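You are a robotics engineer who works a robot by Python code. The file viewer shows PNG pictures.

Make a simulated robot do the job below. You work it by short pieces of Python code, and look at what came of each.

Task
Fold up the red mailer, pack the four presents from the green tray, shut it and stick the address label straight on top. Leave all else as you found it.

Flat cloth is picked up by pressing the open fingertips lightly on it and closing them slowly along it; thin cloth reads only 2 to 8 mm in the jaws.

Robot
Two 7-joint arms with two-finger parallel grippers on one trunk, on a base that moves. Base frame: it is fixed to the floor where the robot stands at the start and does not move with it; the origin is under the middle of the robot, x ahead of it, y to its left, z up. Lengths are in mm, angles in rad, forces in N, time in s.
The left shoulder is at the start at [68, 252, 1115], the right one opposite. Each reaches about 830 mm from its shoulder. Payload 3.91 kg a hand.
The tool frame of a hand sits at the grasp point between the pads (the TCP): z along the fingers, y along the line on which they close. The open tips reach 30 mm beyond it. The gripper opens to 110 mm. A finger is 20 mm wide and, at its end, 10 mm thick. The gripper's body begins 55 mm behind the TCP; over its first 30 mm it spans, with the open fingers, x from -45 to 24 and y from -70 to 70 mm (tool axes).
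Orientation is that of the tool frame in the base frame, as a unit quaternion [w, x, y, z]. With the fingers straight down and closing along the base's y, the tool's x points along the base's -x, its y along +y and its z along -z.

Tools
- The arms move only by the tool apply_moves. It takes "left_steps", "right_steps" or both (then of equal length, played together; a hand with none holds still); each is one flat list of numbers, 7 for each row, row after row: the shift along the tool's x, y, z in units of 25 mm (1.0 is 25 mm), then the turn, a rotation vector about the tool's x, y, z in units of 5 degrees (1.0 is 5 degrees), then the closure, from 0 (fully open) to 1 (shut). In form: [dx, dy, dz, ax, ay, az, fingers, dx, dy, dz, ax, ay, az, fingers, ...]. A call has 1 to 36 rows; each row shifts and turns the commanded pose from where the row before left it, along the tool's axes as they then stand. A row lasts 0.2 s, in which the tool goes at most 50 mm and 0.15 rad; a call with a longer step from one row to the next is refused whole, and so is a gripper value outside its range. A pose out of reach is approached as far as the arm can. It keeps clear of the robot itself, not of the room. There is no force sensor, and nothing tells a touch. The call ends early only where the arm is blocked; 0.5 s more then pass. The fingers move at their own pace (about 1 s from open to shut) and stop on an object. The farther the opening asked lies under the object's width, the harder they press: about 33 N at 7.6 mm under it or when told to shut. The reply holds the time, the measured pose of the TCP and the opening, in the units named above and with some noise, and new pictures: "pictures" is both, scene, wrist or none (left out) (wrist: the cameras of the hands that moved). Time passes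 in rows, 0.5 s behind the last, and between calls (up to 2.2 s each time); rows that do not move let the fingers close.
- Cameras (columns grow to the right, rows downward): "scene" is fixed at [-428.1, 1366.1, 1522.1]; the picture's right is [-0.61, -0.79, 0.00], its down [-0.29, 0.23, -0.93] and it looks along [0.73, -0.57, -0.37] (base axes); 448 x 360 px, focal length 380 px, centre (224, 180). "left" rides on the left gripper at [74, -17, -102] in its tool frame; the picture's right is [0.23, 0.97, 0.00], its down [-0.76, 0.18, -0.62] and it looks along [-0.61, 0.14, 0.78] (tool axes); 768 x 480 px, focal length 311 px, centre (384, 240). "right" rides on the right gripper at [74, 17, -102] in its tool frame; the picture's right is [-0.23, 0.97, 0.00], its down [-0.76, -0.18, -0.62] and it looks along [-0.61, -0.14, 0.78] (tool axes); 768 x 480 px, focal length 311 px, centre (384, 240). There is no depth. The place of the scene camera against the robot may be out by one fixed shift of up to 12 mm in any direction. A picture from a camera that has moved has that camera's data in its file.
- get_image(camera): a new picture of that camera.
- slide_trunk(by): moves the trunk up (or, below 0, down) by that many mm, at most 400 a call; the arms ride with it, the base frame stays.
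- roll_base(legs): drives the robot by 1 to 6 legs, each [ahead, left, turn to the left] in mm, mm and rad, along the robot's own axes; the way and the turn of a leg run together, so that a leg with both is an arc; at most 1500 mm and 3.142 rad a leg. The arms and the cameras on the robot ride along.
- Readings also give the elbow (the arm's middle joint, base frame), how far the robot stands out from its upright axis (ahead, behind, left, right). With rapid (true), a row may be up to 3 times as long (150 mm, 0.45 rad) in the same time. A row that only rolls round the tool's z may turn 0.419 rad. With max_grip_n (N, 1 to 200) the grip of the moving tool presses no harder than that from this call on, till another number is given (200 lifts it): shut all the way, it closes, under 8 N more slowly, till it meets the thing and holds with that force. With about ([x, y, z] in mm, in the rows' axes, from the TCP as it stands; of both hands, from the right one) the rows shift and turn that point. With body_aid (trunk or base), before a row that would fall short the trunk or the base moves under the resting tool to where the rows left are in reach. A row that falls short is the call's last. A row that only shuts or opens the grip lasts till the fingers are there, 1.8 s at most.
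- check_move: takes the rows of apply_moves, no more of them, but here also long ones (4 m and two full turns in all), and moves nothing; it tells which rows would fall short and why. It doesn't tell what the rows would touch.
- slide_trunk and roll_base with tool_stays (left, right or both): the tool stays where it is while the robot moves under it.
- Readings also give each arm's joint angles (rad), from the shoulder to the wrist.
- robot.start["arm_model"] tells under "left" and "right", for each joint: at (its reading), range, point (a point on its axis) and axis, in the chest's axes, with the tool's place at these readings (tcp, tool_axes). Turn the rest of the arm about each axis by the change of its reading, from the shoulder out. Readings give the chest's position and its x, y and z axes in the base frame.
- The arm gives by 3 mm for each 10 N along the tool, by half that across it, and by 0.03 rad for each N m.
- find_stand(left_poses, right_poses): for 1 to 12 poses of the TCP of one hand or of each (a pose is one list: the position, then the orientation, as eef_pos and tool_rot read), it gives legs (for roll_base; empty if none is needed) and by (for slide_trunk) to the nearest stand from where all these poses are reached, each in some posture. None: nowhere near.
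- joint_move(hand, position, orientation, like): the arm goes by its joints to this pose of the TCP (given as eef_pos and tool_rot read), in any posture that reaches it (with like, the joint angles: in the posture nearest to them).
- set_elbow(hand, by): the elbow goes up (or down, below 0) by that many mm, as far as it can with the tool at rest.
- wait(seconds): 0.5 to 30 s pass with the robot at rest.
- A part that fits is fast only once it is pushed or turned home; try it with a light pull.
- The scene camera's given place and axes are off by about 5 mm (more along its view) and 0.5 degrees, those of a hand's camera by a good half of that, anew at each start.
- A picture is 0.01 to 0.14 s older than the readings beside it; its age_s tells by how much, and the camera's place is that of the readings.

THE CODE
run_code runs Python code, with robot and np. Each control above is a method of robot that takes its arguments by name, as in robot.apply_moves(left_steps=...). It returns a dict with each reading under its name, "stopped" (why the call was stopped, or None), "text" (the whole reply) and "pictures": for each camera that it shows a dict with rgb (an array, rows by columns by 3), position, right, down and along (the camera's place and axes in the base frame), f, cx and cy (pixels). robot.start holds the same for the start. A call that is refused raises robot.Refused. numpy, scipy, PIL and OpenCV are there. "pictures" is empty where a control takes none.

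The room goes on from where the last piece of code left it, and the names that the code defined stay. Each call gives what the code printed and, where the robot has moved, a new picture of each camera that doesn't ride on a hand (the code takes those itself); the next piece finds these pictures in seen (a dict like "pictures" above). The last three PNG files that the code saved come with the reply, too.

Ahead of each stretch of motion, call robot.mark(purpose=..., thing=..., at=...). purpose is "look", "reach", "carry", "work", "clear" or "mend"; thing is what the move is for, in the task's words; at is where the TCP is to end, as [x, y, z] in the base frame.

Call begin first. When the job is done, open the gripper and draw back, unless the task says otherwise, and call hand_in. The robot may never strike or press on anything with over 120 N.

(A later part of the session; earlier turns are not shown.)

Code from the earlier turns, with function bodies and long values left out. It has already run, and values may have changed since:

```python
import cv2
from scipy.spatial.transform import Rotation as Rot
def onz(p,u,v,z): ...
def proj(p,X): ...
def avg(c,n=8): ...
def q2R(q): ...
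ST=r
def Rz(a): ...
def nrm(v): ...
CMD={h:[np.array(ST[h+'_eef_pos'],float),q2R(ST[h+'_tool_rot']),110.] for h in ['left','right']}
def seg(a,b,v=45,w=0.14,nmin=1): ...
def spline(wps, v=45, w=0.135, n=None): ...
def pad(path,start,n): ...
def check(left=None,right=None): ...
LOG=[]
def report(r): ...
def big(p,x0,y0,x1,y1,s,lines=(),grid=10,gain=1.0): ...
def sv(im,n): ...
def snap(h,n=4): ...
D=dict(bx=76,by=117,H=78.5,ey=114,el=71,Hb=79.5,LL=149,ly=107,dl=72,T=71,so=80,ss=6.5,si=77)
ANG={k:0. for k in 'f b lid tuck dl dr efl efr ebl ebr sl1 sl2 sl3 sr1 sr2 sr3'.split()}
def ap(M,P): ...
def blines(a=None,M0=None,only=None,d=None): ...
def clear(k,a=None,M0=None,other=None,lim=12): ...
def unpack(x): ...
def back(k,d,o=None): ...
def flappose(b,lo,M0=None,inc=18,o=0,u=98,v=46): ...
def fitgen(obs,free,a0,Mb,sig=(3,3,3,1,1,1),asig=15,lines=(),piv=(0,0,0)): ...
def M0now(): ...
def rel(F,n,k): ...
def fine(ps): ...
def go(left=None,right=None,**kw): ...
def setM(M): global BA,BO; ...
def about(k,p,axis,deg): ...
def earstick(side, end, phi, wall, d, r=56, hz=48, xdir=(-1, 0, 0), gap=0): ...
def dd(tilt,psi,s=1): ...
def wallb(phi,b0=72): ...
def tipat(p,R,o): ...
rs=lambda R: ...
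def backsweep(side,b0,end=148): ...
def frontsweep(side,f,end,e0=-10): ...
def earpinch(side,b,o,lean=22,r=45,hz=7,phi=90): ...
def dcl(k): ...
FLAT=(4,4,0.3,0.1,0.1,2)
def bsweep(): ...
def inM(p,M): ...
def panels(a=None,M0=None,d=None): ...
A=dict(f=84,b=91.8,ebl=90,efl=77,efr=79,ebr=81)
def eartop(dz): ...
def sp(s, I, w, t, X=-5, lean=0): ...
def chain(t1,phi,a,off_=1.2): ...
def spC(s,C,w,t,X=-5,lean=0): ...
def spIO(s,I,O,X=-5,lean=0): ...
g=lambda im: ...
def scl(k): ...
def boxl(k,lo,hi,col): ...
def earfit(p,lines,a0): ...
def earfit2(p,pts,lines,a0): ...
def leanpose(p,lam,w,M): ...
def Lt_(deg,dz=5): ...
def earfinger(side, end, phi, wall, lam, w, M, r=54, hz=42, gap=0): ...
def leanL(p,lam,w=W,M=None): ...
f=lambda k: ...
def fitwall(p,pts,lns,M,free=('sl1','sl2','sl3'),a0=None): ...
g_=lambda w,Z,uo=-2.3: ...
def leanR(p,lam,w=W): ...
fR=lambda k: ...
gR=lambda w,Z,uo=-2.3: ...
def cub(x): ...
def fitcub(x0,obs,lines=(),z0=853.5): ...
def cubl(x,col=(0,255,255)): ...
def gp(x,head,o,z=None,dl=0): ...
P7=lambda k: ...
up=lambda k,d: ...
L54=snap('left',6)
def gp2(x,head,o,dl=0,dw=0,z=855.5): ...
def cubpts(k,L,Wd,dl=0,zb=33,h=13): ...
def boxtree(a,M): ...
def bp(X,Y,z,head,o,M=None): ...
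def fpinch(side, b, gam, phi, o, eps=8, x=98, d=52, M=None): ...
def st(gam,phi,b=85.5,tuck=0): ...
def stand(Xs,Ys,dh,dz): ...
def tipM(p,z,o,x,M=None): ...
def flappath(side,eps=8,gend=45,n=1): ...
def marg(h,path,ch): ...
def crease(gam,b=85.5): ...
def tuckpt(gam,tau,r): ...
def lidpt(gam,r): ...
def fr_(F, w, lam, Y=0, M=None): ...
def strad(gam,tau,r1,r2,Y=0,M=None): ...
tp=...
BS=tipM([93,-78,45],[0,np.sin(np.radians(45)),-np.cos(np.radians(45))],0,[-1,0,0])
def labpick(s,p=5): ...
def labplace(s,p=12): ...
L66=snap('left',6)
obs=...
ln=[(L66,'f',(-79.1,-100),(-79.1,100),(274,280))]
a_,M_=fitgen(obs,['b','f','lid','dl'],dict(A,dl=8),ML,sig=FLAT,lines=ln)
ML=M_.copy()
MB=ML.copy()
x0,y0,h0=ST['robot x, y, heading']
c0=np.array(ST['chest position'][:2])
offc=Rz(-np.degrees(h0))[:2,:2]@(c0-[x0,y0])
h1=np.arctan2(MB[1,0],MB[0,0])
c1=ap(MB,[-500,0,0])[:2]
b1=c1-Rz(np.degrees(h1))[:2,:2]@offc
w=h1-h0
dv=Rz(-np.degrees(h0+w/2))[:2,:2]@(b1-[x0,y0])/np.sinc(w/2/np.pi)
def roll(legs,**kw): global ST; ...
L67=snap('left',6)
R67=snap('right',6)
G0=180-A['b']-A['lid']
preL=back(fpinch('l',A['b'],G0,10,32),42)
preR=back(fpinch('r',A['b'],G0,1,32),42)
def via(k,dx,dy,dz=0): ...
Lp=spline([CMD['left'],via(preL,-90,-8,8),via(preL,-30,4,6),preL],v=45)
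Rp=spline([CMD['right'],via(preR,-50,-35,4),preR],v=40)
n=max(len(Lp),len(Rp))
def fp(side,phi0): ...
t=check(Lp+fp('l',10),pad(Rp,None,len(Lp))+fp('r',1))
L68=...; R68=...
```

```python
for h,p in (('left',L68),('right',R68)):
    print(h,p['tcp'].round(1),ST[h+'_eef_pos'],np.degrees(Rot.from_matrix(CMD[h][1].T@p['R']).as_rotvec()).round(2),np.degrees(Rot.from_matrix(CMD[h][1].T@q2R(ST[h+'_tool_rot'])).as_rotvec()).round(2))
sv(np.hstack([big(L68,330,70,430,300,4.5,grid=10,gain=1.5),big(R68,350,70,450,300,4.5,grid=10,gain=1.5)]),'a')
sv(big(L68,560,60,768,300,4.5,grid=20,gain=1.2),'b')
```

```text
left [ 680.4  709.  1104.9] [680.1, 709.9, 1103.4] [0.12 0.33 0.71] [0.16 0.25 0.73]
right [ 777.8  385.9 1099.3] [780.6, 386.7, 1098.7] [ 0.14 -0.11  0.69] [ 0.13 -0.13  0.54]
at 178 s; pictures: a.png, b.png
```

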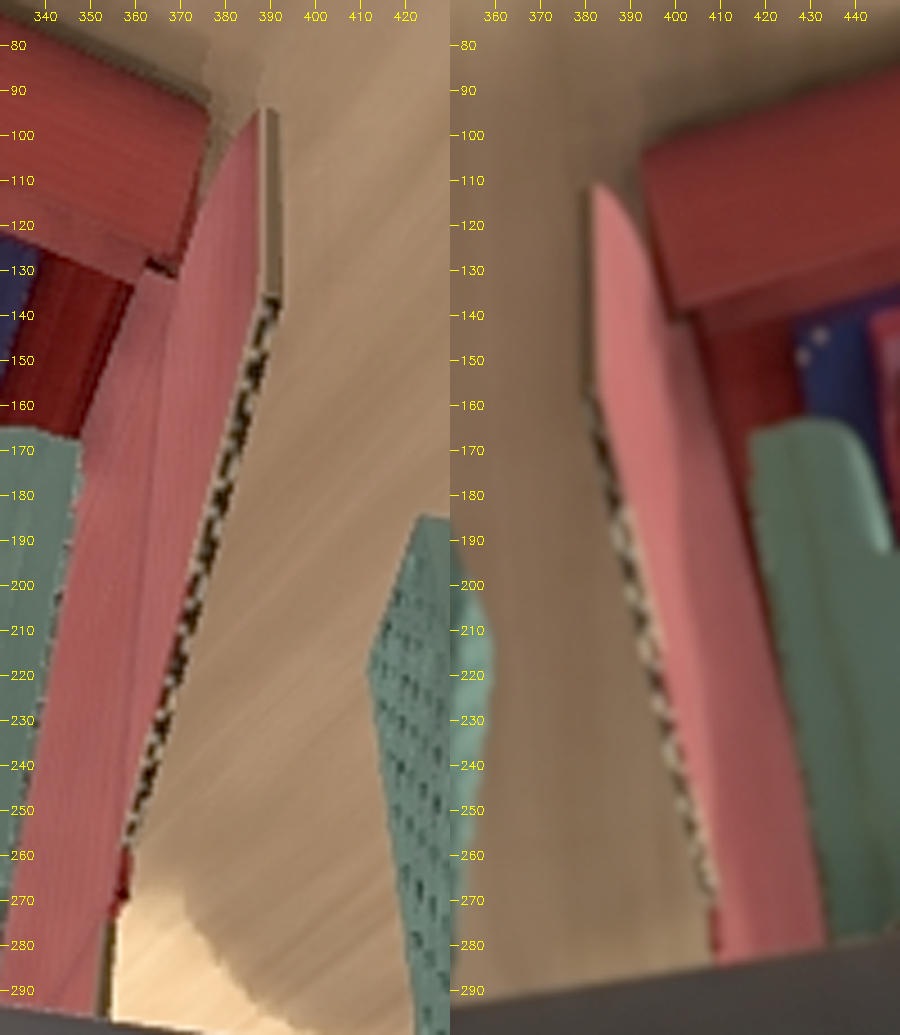

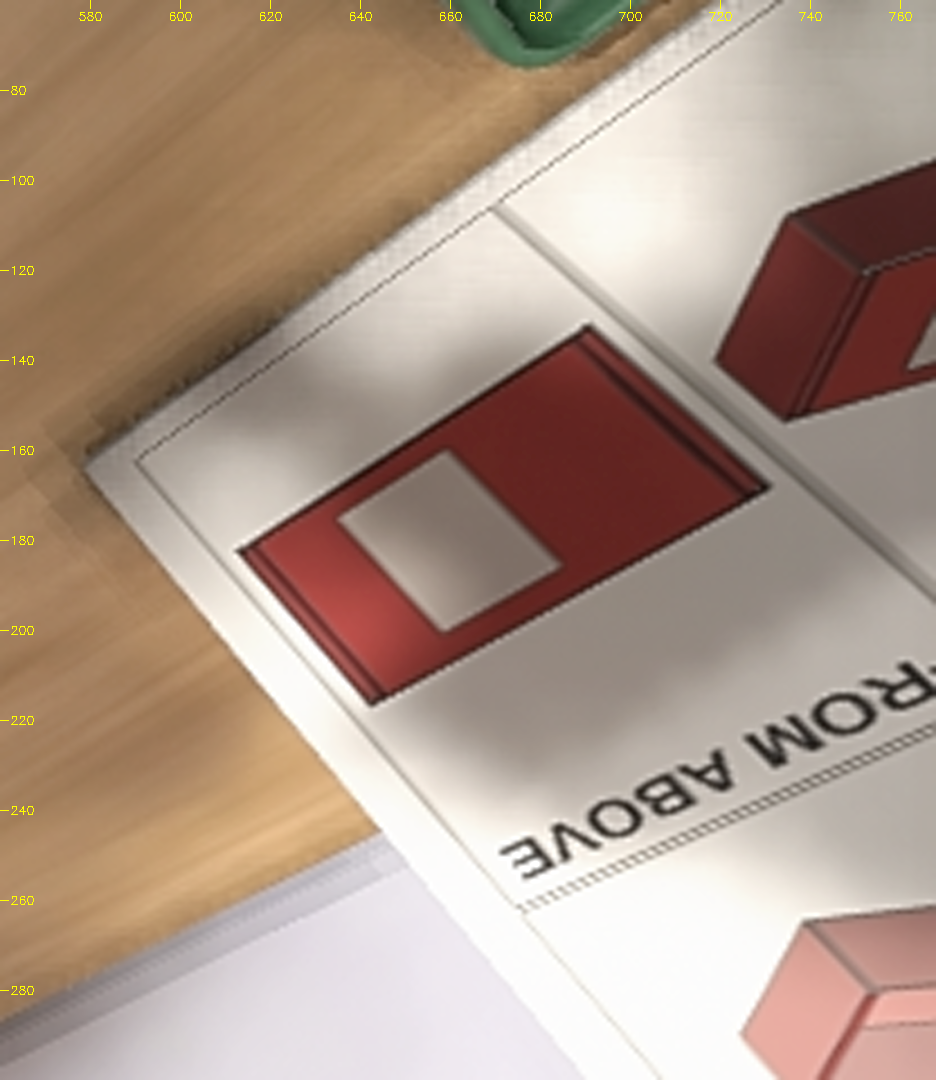

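```python
src=np.float32([(691,132),(613,182),(643,217),(731,168)]);Wb,Hb_=238.8,156
dst=np.float32([(0,Hb_),(Wb,Hb_),(Wb,0),(0,0)]);Hm=cv2.getPerspectiveTransform(src,dst)
lab=cv2.perspectiveTransform(np.float32([[(635,175),(659,160),(685,186),(658,201)]]),Hm)[0];print(lab.round(1),lab.mean(0)-[Wb/2,Hb_/2])
S_=np.array([[2,0,420],[0,2,260],[0,0,1.]])
sv(cv2.warpPerspective(L68['rgb'],S_@Hm@np.array([[1,0,.5],[0,1,.5],[0,0,1]]),(1000,760),flags=cv2.INTER_CUBIC),'a')
obs=[(L68,'dl',(67,70.5),(389.5,95)),(L68,'dl',(119,71),(390.5,136)),(L68,'dl',(141.5,0),(358,259)),(L68,'base',(76.2,118.2),(376,94)),(L68,'base',(-76.2,118.2),(230,28)),(L68,'f',(-79.1,115),(179,48)),(L68,'f',(-79.1,-115),(191,236)),(L68,'b',(78.8,115),(368,130))]
aL,ML=fitgen(obs,['b','f','lid','dl'],A,ML,sig=FLAT)
obs=[(R68,'dr',(67,-70.5),(380.5,111)),(R68,'dr',(119,-71),(381,156)),(R68,'dr',(141.5,0),(409,270)),(R68,'base',(76.2,-118.2),(392,104)),(R68,'base',(-76.2,-118.2),(534,60)),(R68,'f',(-79.1,-115),(580,89)),(R68,'f',(-79.1,115),(549,254)),(R68,'b',(78.8,-115),(400,139))]
aR,MR=fitgen(obs,['b','f','lid','dr'],A,ML,sig=FLAT)
print(ML[:3,3],MR[:3,3])
```

```text
[[178.7 135. ]
 [104.7 134.7]
 [104.1  20.3]
 [180.1  21.2]] [22.51383362 -0.21445465]
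pose [-0.7 -0.9 -0.1  0.  -0.  -0.2] {'b': 88.2, 'f': 86.4, 'lid': -4.4, 'dl': 6.4} res [-0.5 -1.9  1.  -0.7 -0.2  0.6  0.3  1.  -0.  -1.2 -0.1  1.5 -1.3  0.8
  0.2  2. ]
pose [-0.1  1.4 -0.  -0.  -0.   0.6] {'b': 88.4, 'f': 85.8, 'lid': -4.3, 'dr': 0.3} res [ 0.9  0.  -0.9 -0.8  0.3 -0.1 -0.2 -0.1 -0.1 -0.7  0.1  0.1  0.2  1.3
 -0.2  3.6]
[638.87255731 526.36584949 851.11786884] [638.44155693 527.66997888 851.10470825]
at 178 s; pictures: a.png
```

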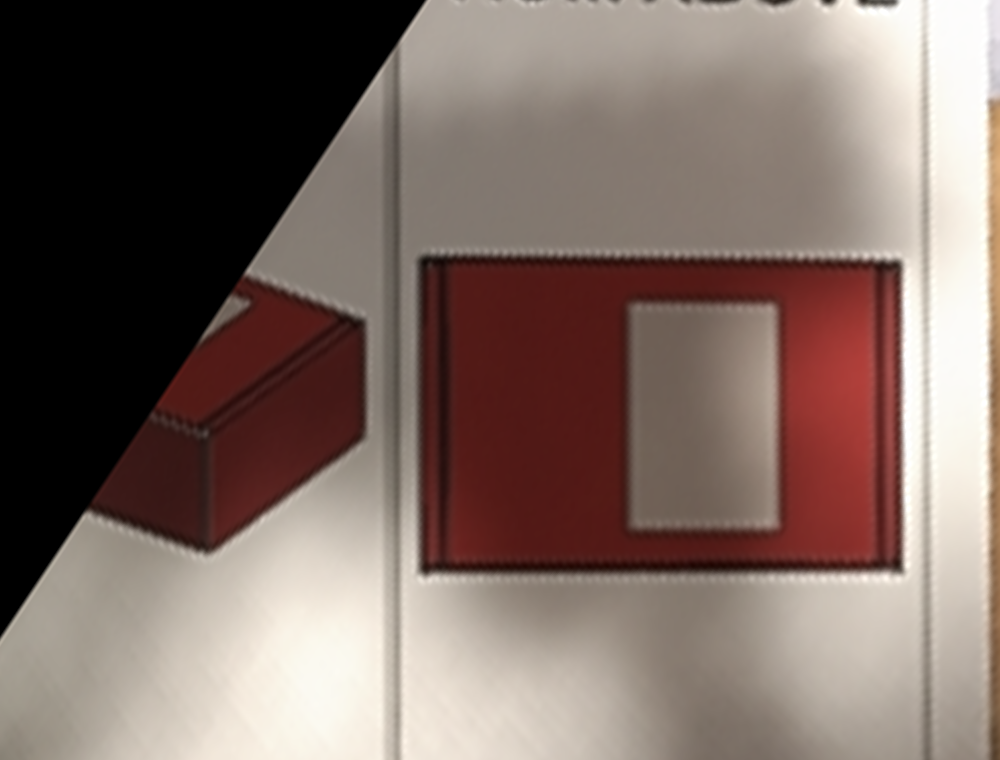

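```python
b0=onz(L68,579,163,850.2);b1=onz(L68,715,64,850.2);ex=nrm(b0-b1);print(b0,ex)
nn_=np.cross([0,0,1.],ex);nn_=nn_*np.sign(nn_[0]);ey=nn_*np.sin(np.radians(25))+np.array([0,0,np.cos(np.radians(25))])
def rect(p,u0,u1,v0,v1,s):
    us=u0+(np.arange(int((u1-u0)*s))+.5)/s;vs=v1-(np.arange(int((v1-v0)*s))+.5)/s
    X=b0+us[None,:,None]*ex+vs[:,None,None]*ey;uv=proj(p,X).astype(np.float32)-0.5
    return cv2.remap(p['rgb'],uv[...,0],uv[...,1],cv2.INTER_CUBIC)
sv(np.vstack([rect(p,-300,0,0,140,4) for p in (L54,L68)]),'a')
```

```text
[909.61622605 754.93887732 850.2       ] [ 0.05561784 -0.99845213  0.        ]
at 178 s; pictures: a.png
```

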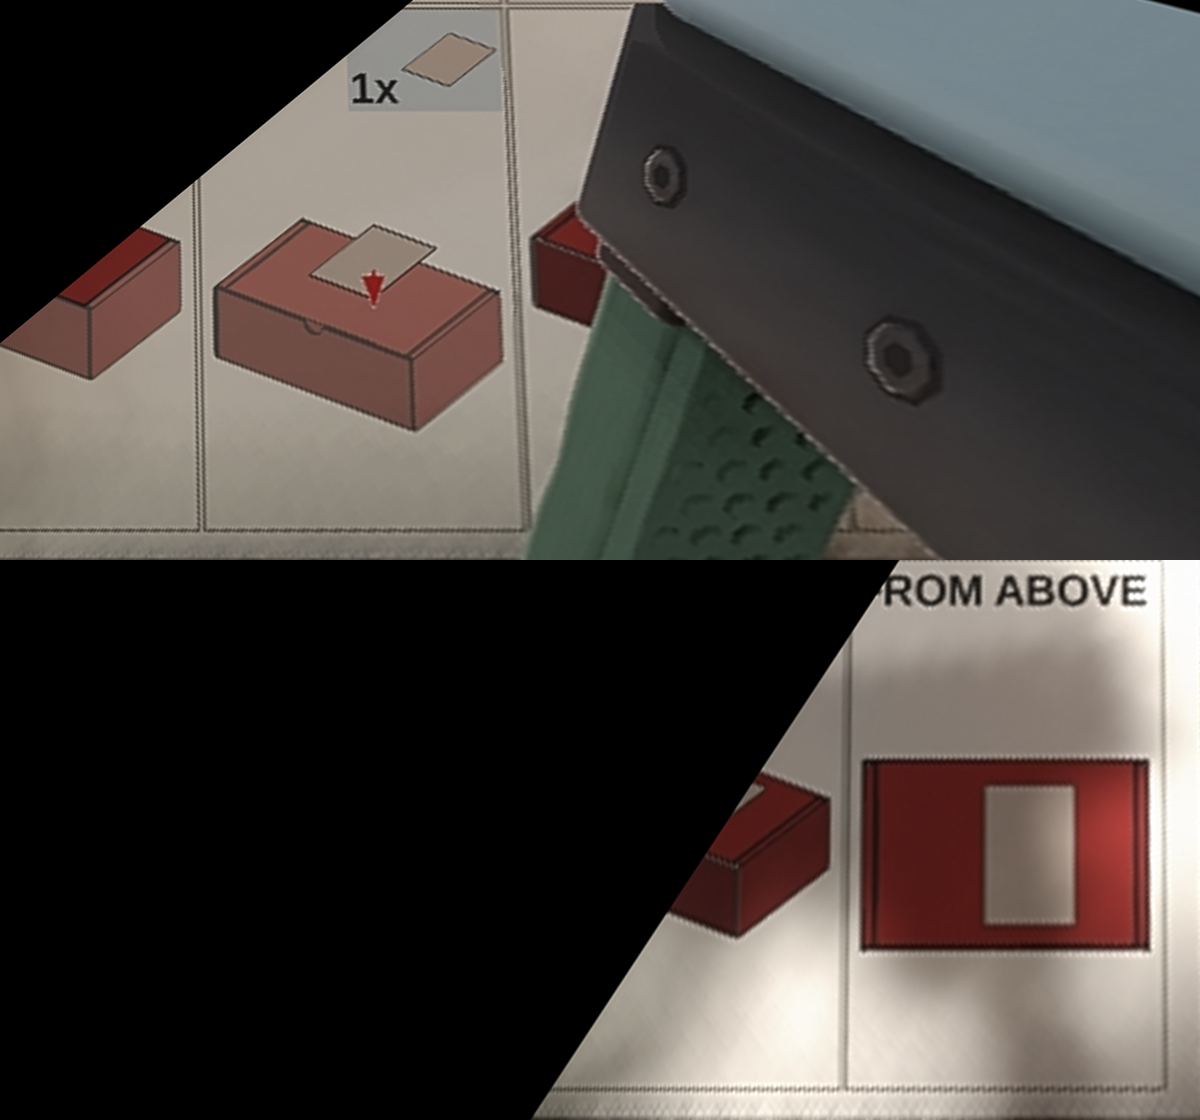

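```python
for h,p in (('left',L68),('right',R68)): CMD[h]=[p['tcp'].copy(),p['R'].copy(),CMD[h][2]]
B=86.
obsL=[(L68,'dl',(67,70.5),(389.5,95)),(L68,'dl',(119,71),(390.5,136)),(L68,'dl',(141.5,0),(358,259)),(L68,'base',(76.2,118.2),(376,94)),(L68,'base',(-76.2,118.2),(230,28)),(L68,'f',(-79.1,115),(179,48)),(L68,'f',(-79.1,-115),(191,236))]
aL,ML=fitgen(obsL,['f','lid','dl'],dict(A,b=B,lid=-2),ML,sig=FLAT)
aR,MR=fitgen(obs[:-1],['f','lid','dr'],dict(A,b=B,lid=-2),MR,sig=FLAT)
gL,gR=180-B-aL['lid'],180-B-aR['lid'];print(gL,gR)
pinL=fpinch('l',B,gL,aL['dl'],32,M=ML);pinR=fpinch('r',B,gR,aR['dr'],32,M=MR)
for k,a,M in ((pinL,aL,ML),(pinR,aR,MR)): print(clear(k,a,M,lim=25))
Lp=seg(CMD['left'],pinL,v=25);Rp=seg(CMD['right'],pinR,v=25)
for k in Lp: k[2]=CMD['left'][2]
go(Lp,Rp)
L69=snap('left',4);R69=snap('right',4)
sv(np.hstack([big(L69,280,40,500,320,3,lines=blines(aL,ML,only=['dl']),grid=20,gain=1.3),big(R69,270,40,490,320,3,lines=blines(aR,MR,only=['dr']),grid=20,gain=1.3)]),'a')
```

```text
pose [-0.1 -0.1 -0.1  0.  -0.  -0. ] {'f': 86.4, 'lid': -1.1, 'dl': 7.3} res [ 0.3 -1.   0.1 -0.5 -0.   1.   0.2  1.1 -0.  -1.1 -0.1  1.6 -1.3  0.8]
pose [-0.1  0.1 -0.  -0.  -0.   0. ] {'f': 85.8, 'lid': -0.8, 'dr': 1.2} res [-0.   0.6 -0.  -0.7 -0.   0.3 -0.1 -0.  -0.  -0.7  0.1  0.2  0.3  1.3]
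95.12211942110626 94.76510437949325
tuck/BODY 24, dl/fing 16
tuck/BODY 24, dr/fing 16
left [ 676.4  705.5 1054.2] err [-1.3 -0.4 -3.6] rot err [ 0.  -0.2  0.4] open 33.7 q [ 2.23  0.29 -1.44  0.9   1.74 -1.78 -0.79] elbow [389.3, 800.4, 1170.3]
right [ 775.   394.4 1056.3] err [ 2.5 -2.5 -0.3] rot err [-0.  -0.4 -0.5] open 31.9 q [ 2.35  0.35 -1.72  0.89  1.96 -1.69 -0.98] elbow [570.3, 166.0, 1197.0]
t 179.7 chest [157.7, 396.6, 1123.8] stopped None
>> left joints allow a turn about the tool's z of: [2.094, -3.84]
>> right joints allow a turn about the tool's z of: [4.189, -1.92]
at 180 s; pictures: scene, a.png
```

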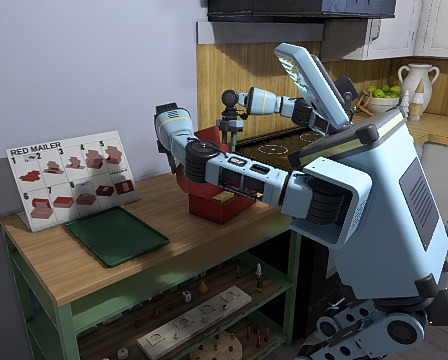

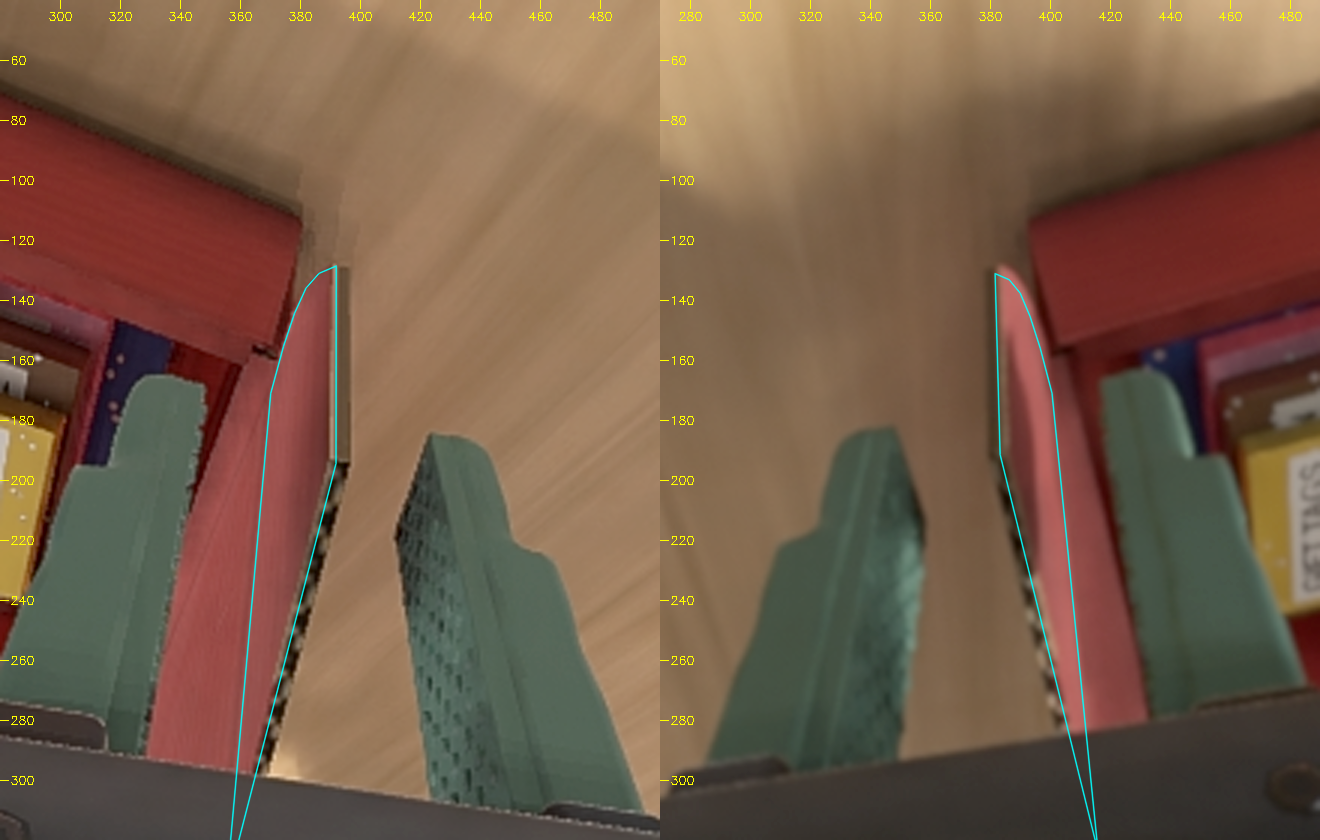

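```python
cl=[CMD['left'][0],CMD['left'][1],0.];cr=[CMD['right'][0],CMD['right'][1],0.]
r=go([cl],[cr],max_grip_n=16)
if r['left_opening']>1.2 and r['right_opening']>1.2:
    ts=np.linspace(0,1,13)[1:]
    Lp=[fpinch('l',B,gL+(88-gL)*t**1.5,aL['dl']+(92-aL['dl'])*t,0,M=ML) for t in ts]
    Rp=[fpinch('r',B,gR+(88-gR)*t**1.5,aR['dr']+(92-aR['dr'])*t,0,M=MR) for t in ts]
    robot.mark(purpose='work',thing='red mailer: lid flaps',at=[float(x) for x in Lp[-1][0]])
    go(Lp,Rp)
    a_=st(88,92,b=B)
    L70=snap('left',4);R70=snap('right',4)
    sv(big(L70,0,0,768,480,1.5,lines=blines(a_,ML),grid=50,gain=1.3),'a');sv(big(R70,0,0,768,480,1.5,lines=blines(a_,MR),grid=50,gain=1.3),'b')
```

```text
left [ 676.9  705.6 1054.2] err [-0.8 -0.3 -3.6] rot err [-0. -0.  0.] open 2.5 q [ 2.23  0.29 -1.44  0.9   1.74 -1.78 -0.8 ] elbow [391.5, 801.4, 1170.0]
right [ 774.9  396.1 1057.7] err [ 2.4 -0.8  1.1] rot err [ 0.1  0.1 -0.1] open 2.1 q [ 2.34  0.35 -1.71  0.88  1.96 -1.69 -0.98] elbow [574.0, 168.0, 1198.0]
t 182.1 chest [157.7, 396.7, 1123.8] stopped None
>> left joints allow a turn about the tool's z of: [2.094, -3.84]
>> right joints allow a turn about the tool's z of: [4.189, -1.92]
left [ 627.6  631.6 1052.7] err [-3.4 -1.1 -2.9] rot err [-0.1 -0.1  0.6] open 2.5 q [ 2.33  0.39 -1.57  1.49  1.64 -1.61  1.13] elbow [368.4, 826.1, 1198.4]
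right [ 688.9  432.6 1054.9] err [ 0.  -0.1 -0.2] rot err [ 0.  -0.4 -0.4] open 2.5 q [ 2.58  0.42 -1.93  1.53  1.88 -1.38  1.08] elbow [549.1, 134.8, 1259.7]
t 184.9 chest [157.7, 396.6, 1123.6] stopped None
>> left joints allow a turn about the tool's z of: [4.014, -1.92]
>> right joints allow a turn about the tool's z of: [2.269, -4.014]
at 185 s; pictures: scene, a.png, b.png
```

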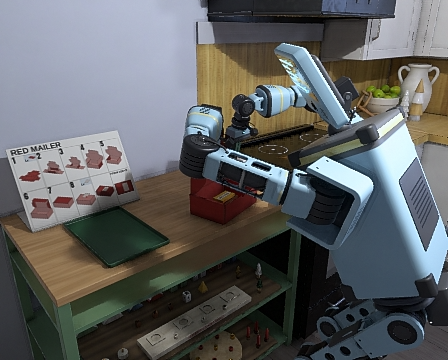

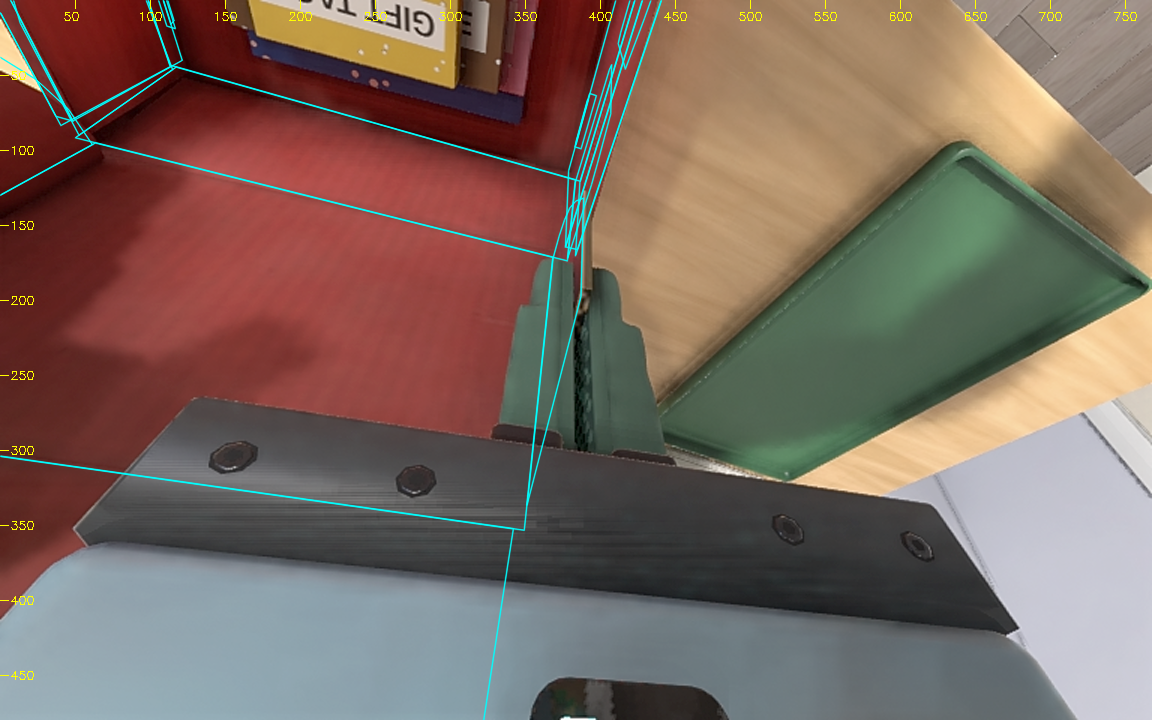

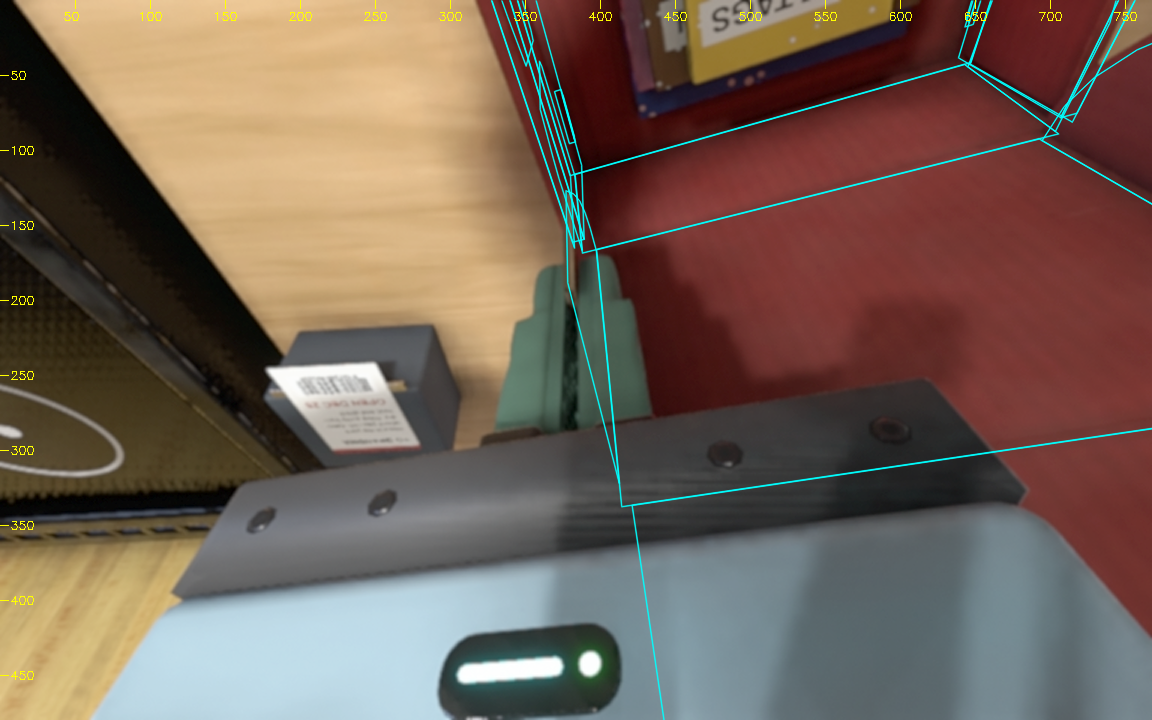

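```python
gs=np.linspace(88,42,9)[1:]
Lp=[fpinch('l',B,g_,92,0,M=ML) for g_ in gs];Rp=[fpinch('r',B,g_,92,0,M=MR) for g_ in gs]
print(clear(Lp[-1],st(42,92,b=B),ML,other=Rp[-1],lim=20))
t=check(Lp,Rp)
if 'every row' in t:
    robot.mark(purpose='work',thing='red mailer: lid',at=[float(x) for x in Lp[-1][0]])
    go(Lp,Rp)
    a_=st(42,92,b=B)
    L71=snap('left',4);R71=snap('right',4)
    sv(big(L71,0,0,768,480,1.5,lines=blines(a_,ML),grid=50,gain=1.5),'a');sv(big(R71,0,0,768,480,1.5,grid=50,gain=1.6),'b');sv(big(avg('scene',4),150,120,300,250,7,grid=10),'c')
```

```text
tuck/BODY 17, dl/fing -0, sl1/fing 18, sl2/fing 18, sl3/fing 18, other 68
every row is in reach
left [558.4 611.1 971.5] err [-3.2 -2.1 -2.3] rot err [ 0.2 -0.8  0.8] open 2.6 q [ 2.24  0.5  -1.86  2.3   0.58 -1.6   1.93] elbow [354.0, 857.2, 1155.2]
right [619.3 412.6 972.1] err [-0.5  0.2 -1.2] rot err [ 0.7 -0.3 -0. ] open 2.3 q [ 2.51  0.49 -2.15  2.34  0.63 -1.42  2.14] elbow [556.0, 111.9, 1226.6]
t 186.9 chest [157.1, 394.9, 1122.1] stopped None
>> left joints allow a turn about the tool's z of: [5.585, -2.793]
>> right joints allow a turn about the tool's z of: [2.793, -5.585]
at 187 s; pictures: scene, a.png, b.png, c.png
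```

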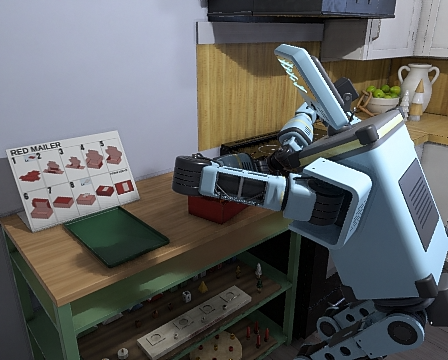

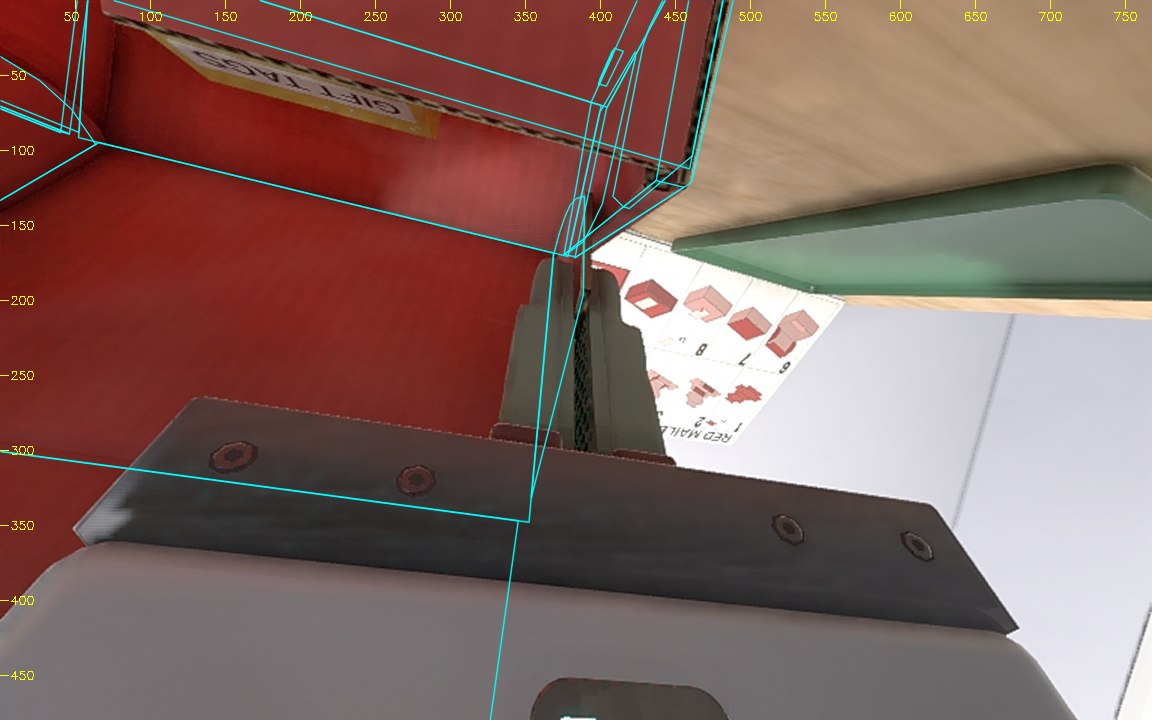

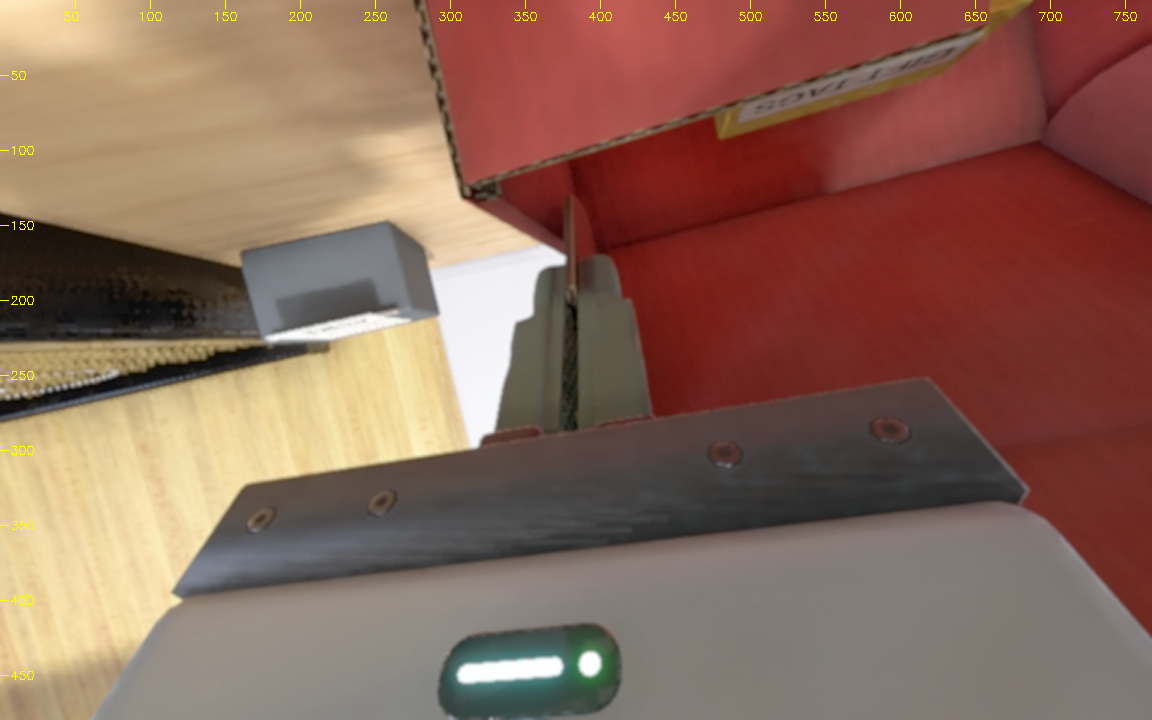

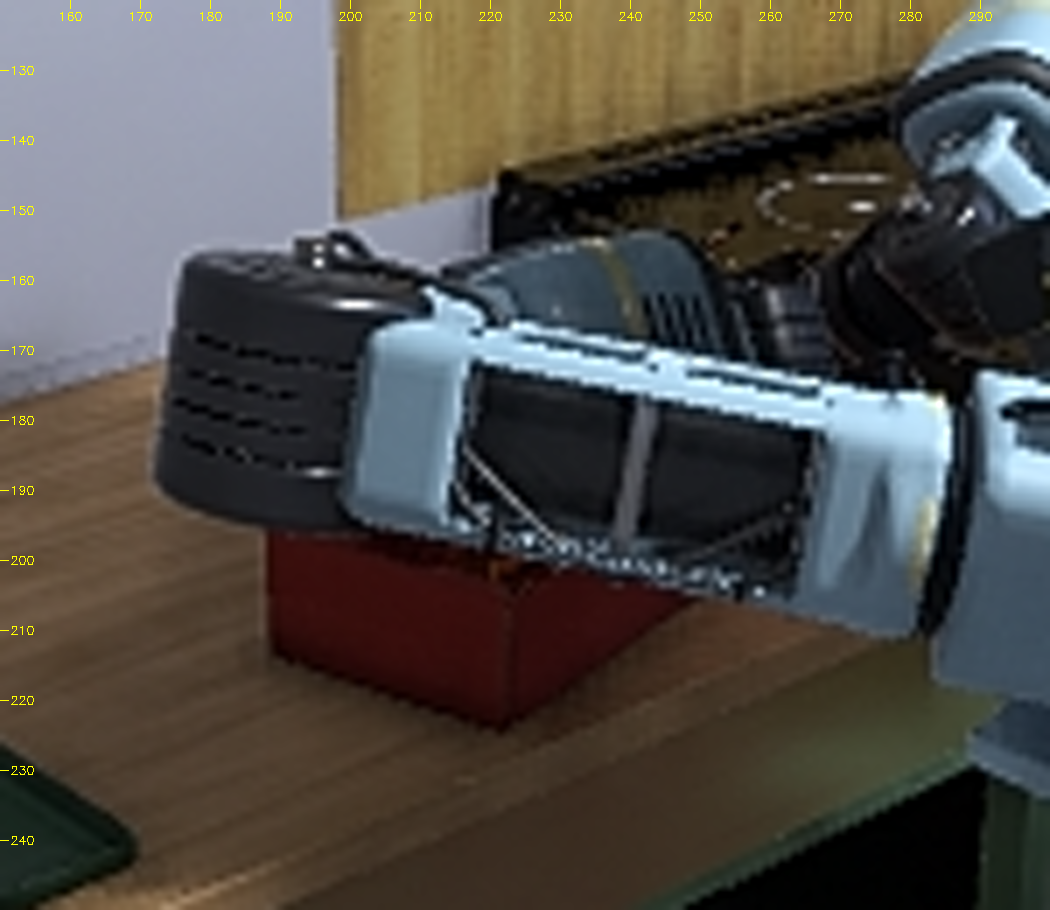

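```python
ol=[CMD['left'][0],CMD['left'][1],16.];or_=[CMD['right'][0],CMD['right'][1],16.]
robot.mark(purpose='clear',thing='red mailer: lid flaps',at=[float(x) for x in ol[0]])
r=go([ol],[or_],max_grip_n=200)
L72=snap('left',4);R72=snap('right',4)
sv(big(L72,0,0,768,480,1.5,lines=blines(a_,ML),grid=50,gain=1.6),'a');sv(big(R72,0,0,768,480,1.5,lines=blines(a_,MR),grid=50,gain=1.6),'b')
```

```text
left [559.1 611.5 970.7] err [-2.5 -1.7 -3.1] rot err [ 0.  -0.3  0.3] open 16.6 q [ 2.23  0.5  -1.86  2.3   0.58 -1.59  1.92] elbow [349.9, 862.0, 1154.8]
right [619.5 413.6 972.1] err [-0.3  1.2 -1.2] rot err [ 0.2 -0.  -0. ] open 16.8 q [ 2.51  0.48 -2.14  2.34  0.65 -1.42  2.12] elbow [557.3, 116.6, 1226.9]
t 187.6 chest [157.2, 395.1, 1122.2] stopped None
>> left joints allow a turn about the tool's z of: [5.585, -2.793]
>> right joints allow a turn about the tool's z of: [2.793, -5.585]
at 188 s; pictures: scene, a.png, b.png
```

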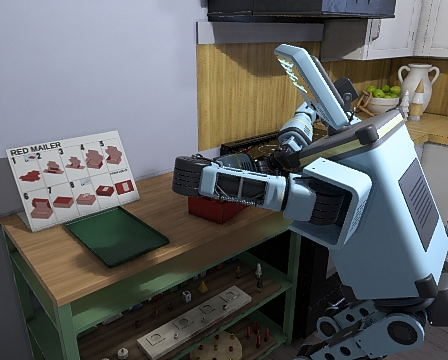

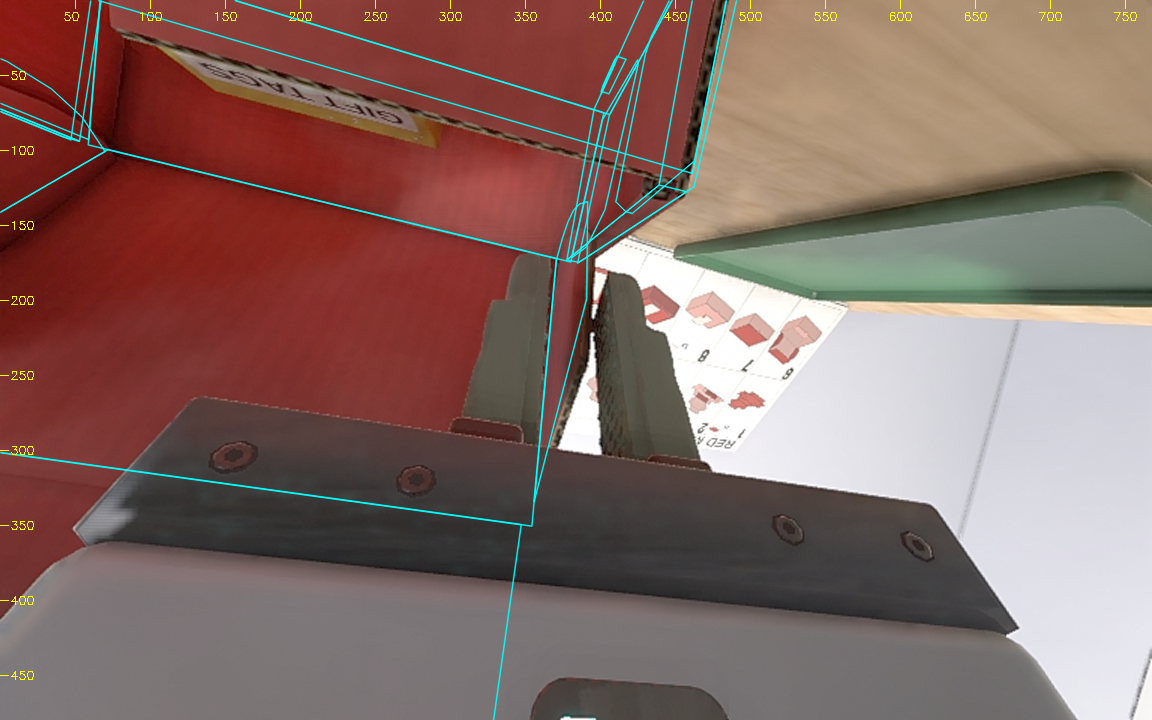

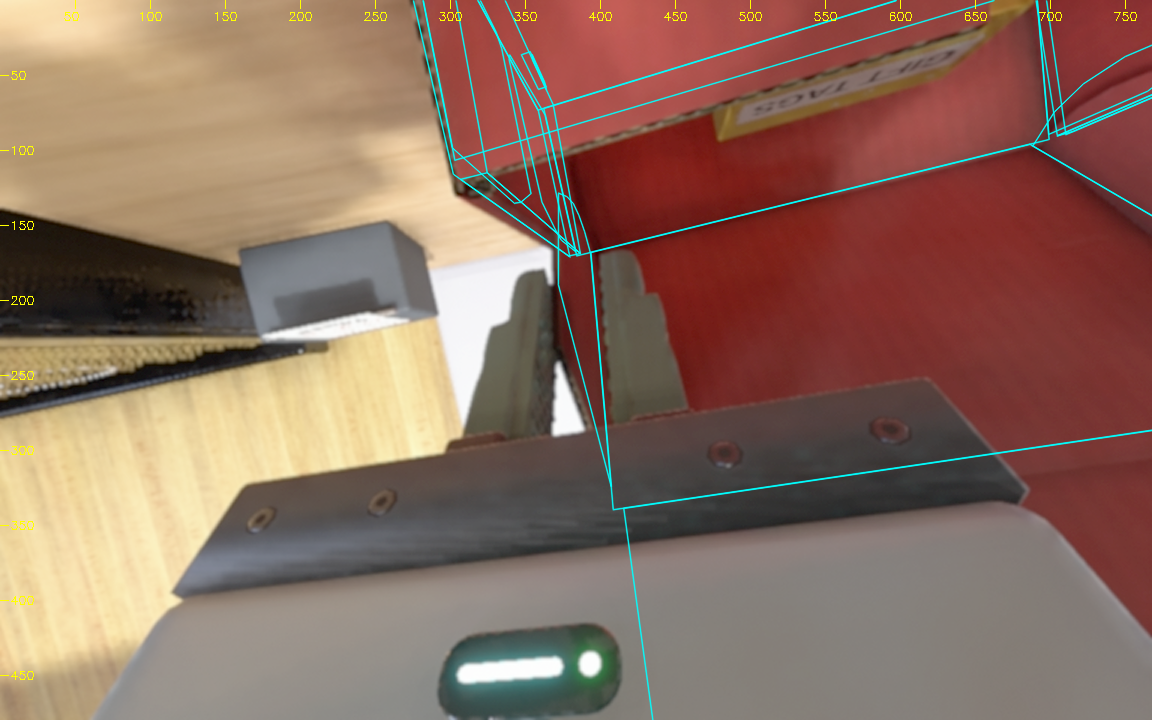

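```python
import inspect
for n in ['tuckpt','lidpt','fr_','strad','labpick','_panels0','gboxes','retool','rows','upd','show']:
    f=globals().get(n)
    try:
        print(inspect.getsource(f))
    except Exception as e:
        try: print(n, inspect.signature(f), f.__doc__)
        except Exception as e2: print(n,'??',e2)
print(ANG); print(ML.round(3),MR.round(3),MB.round(3)); print(BS); print(FLAT)
for k in tp: print(ap(np.linalg.inv(MB),k[0]+30*k[1][:,2]).round(1),(MB[:3,:3].T@k[1][:,2]).round(2),k[2])
```

```text
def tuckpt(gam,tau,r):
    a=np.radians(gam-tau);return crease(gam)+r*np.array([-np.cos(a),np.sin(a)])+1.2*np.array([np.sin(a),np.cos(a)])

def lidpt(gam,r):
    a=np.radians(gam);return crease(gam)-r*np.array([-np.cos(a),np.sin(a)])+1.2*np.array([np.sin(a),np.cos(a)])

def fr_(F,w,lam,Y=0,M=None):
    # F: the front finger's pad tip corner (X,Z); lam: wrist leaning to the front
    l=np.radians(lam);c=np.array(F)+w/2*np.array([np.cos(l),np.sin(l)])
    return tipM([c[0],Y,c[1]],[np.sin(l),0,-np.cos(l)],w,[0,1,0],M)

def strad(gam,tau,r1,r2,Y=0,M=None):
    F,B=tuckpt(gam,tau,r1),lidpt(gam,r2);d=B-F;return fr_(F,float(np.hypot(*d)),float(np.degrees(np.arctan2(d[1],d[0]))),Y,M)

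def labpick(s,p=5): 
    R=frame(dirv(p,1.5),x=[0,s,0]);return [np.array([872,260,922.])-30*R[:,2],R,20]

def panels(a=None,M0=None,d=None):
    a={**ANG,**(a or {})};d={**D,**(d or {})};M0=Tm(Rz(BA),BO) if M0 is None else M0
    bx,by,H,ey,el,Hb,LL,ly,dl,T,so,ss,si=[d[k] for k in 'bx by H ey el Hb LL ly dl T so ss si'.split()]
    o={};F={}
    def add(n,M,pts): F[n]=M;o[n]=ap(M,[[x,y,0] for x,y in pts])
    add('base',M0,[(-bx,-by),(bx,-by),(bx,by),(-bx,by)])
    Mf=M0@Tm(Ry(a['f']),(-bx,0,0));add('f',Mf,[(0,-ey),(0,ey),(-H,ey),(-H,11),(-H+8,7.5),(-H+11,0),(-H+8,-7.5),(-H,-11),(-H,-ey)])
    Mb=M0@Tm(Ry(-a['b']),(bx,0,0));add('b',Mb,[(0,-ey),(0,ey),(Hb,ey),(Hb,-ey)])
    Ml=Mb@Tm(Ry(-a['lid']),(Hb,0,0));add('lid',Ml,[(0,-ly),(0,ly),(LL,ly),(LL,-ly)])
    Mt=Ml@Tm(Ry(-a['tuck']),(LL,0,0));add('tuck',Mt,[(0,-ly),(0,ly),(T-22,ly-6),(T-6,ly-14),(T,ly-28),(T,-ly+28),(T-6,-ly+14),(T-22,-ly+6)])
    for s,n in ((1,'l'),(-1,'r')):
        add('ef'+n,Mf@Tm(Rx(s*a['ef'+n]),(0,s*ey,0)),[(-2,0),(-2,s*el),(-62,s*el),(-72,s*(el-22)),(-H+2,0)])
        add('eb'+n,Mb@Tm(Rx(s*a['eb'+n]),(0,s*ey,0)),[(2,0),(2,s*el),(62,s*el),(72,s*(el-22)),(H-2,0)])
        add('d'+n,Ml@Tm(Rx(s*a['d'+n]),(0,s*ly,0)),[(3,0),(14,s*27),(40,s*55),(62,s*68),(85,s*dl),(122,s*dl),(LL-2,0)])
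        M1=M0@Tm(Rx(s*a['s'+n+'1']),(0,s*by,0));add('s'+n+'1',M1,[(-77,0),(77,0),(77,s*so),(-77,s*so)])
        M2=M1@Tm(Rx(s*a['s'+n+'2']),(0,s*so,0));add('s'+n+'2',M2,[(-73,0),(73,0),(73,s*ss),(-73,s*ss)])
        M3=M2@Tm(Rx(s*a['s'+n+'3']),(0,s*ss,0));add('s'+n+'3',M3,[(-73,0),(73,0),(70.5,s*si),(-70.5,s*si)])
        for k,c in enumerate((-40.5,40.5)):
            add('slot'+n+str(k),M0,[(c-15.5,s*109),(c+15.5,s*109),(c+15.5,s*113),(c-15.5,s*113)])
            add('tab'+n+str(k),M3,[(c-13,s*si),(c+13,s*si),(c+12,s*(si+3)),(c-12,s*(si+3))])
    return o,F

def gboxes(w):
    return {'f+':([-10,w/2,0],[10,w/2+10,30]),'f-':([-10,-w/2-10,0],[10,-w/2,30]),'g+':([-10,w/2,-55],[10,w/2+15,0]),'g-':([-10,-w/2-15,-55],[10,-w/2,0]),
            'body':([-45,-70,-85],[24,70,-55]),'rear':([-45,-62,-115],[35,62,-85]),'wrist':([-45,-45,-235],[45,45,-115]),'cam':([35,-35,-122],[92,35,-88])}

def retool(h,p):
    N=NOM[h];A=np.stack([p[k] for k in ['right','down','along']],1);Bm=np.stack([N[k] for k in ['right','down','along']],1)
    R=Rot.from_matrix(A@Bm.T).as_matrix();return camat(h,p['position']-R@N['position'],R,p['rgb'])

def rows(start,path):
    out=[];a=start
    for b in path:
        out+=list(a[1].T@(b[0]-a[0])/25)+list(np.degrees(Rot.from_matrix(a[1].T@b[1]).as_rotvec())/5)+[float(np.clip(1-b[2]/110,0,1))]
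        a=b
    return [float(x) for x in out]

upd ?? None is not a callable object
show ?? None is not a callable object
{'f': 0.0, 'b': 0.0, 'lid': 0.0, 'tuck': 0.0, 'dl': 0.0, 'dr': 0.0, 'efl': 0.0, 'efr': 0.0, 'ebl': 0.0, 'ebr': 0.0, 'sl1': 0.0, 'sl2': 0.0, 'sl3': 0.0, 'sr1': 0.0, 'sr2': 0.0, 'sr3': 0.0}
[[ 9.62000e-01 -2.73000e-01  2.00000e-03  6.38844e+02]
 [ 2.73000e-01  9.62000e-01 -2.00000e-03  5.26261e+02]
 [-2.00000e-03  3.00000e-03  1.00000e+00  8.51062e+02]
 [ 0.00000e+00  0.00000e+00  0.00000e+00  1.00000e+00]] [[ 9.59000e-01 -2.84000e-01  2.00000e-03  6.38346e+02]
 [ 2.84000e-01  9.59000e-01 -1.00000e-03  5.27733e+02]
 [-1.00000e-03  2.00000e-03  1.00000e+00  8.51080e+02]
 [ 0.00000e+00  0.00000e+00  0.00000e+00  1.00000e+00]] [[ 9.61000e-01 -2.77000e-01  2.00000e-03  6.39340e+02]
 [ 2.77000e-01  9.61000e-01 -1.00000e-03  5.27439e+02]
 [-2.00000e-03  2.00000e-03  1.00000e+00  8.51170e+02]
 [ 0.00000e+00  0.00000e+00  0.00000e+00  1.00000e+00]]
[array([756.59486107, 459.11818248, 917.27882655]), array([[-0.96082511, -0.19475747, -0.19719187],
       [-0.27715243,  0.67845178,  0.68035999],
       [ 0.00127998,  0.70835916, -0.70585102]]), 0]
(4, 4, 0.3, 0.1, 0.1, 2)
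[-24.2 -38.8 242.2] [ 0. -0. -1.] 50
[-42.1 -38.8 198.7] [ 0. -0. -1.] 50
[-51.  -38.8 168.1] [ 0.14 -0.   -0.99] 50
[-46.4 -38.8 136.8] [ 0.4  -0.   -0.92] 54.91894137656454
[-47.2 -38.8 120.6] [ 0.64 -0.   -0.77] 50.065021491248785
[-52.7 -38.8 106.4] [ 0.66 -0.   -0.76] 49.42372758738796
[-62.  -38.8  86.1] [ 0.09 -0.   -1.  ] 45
at 188 s; pictures: none, as the robot has not moved
```

```python
L73=snap('left',4);R73=snap('right',4);S73=avg('scene',6)
a=st(47,93)
sv(big(L73,0,0,768,480,1.5,lines=blines(a,ML,only=['lid','tuck','dl','dr','f','b']),grid=50,gain=1.5),'a')
sv(big(R73,0,0,768,480,1.5,lines=blines(a,MR,only=['lid','tuck','dl','dr','f','b']),grid=50,gain=1.5),'b')
sv(big(S73,0,0,448,360,2.5,lines=blines(a,MB,only=['lid','tuck','dl','dr','f','b']),grid=50,gain=1.2),'c')
print(A,D)
```

```text
{'f': 84.8667123628398, 'b': 84.33063024676538, 'ebl': 90, 'efl': 90, 'efr': 90, 'ebr': 90, 'sr1': 90, 'sr2': 88, 'sr3': 90, 'sl1': 90, 'sl2': 88, 'sl3': 90, 'lid': 1.5955086742659166, 'dl': 10.179600169277423} {'bx': 76.24582009246171, 'by': 118.21375168049137, 'H': 79.14606328277485, 'ey': 115.01021775300718, 'el': 72.03749725480608, 'Hb': 78.81395462755489, 'LL': 149.956224252544, 'ly': 107, 'dl': 72, 'T': 71.5, 'so': 79, 'ss': 6.5, 'si': 77}
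at 188 s; pictures: a.png, b.png, c.png
```

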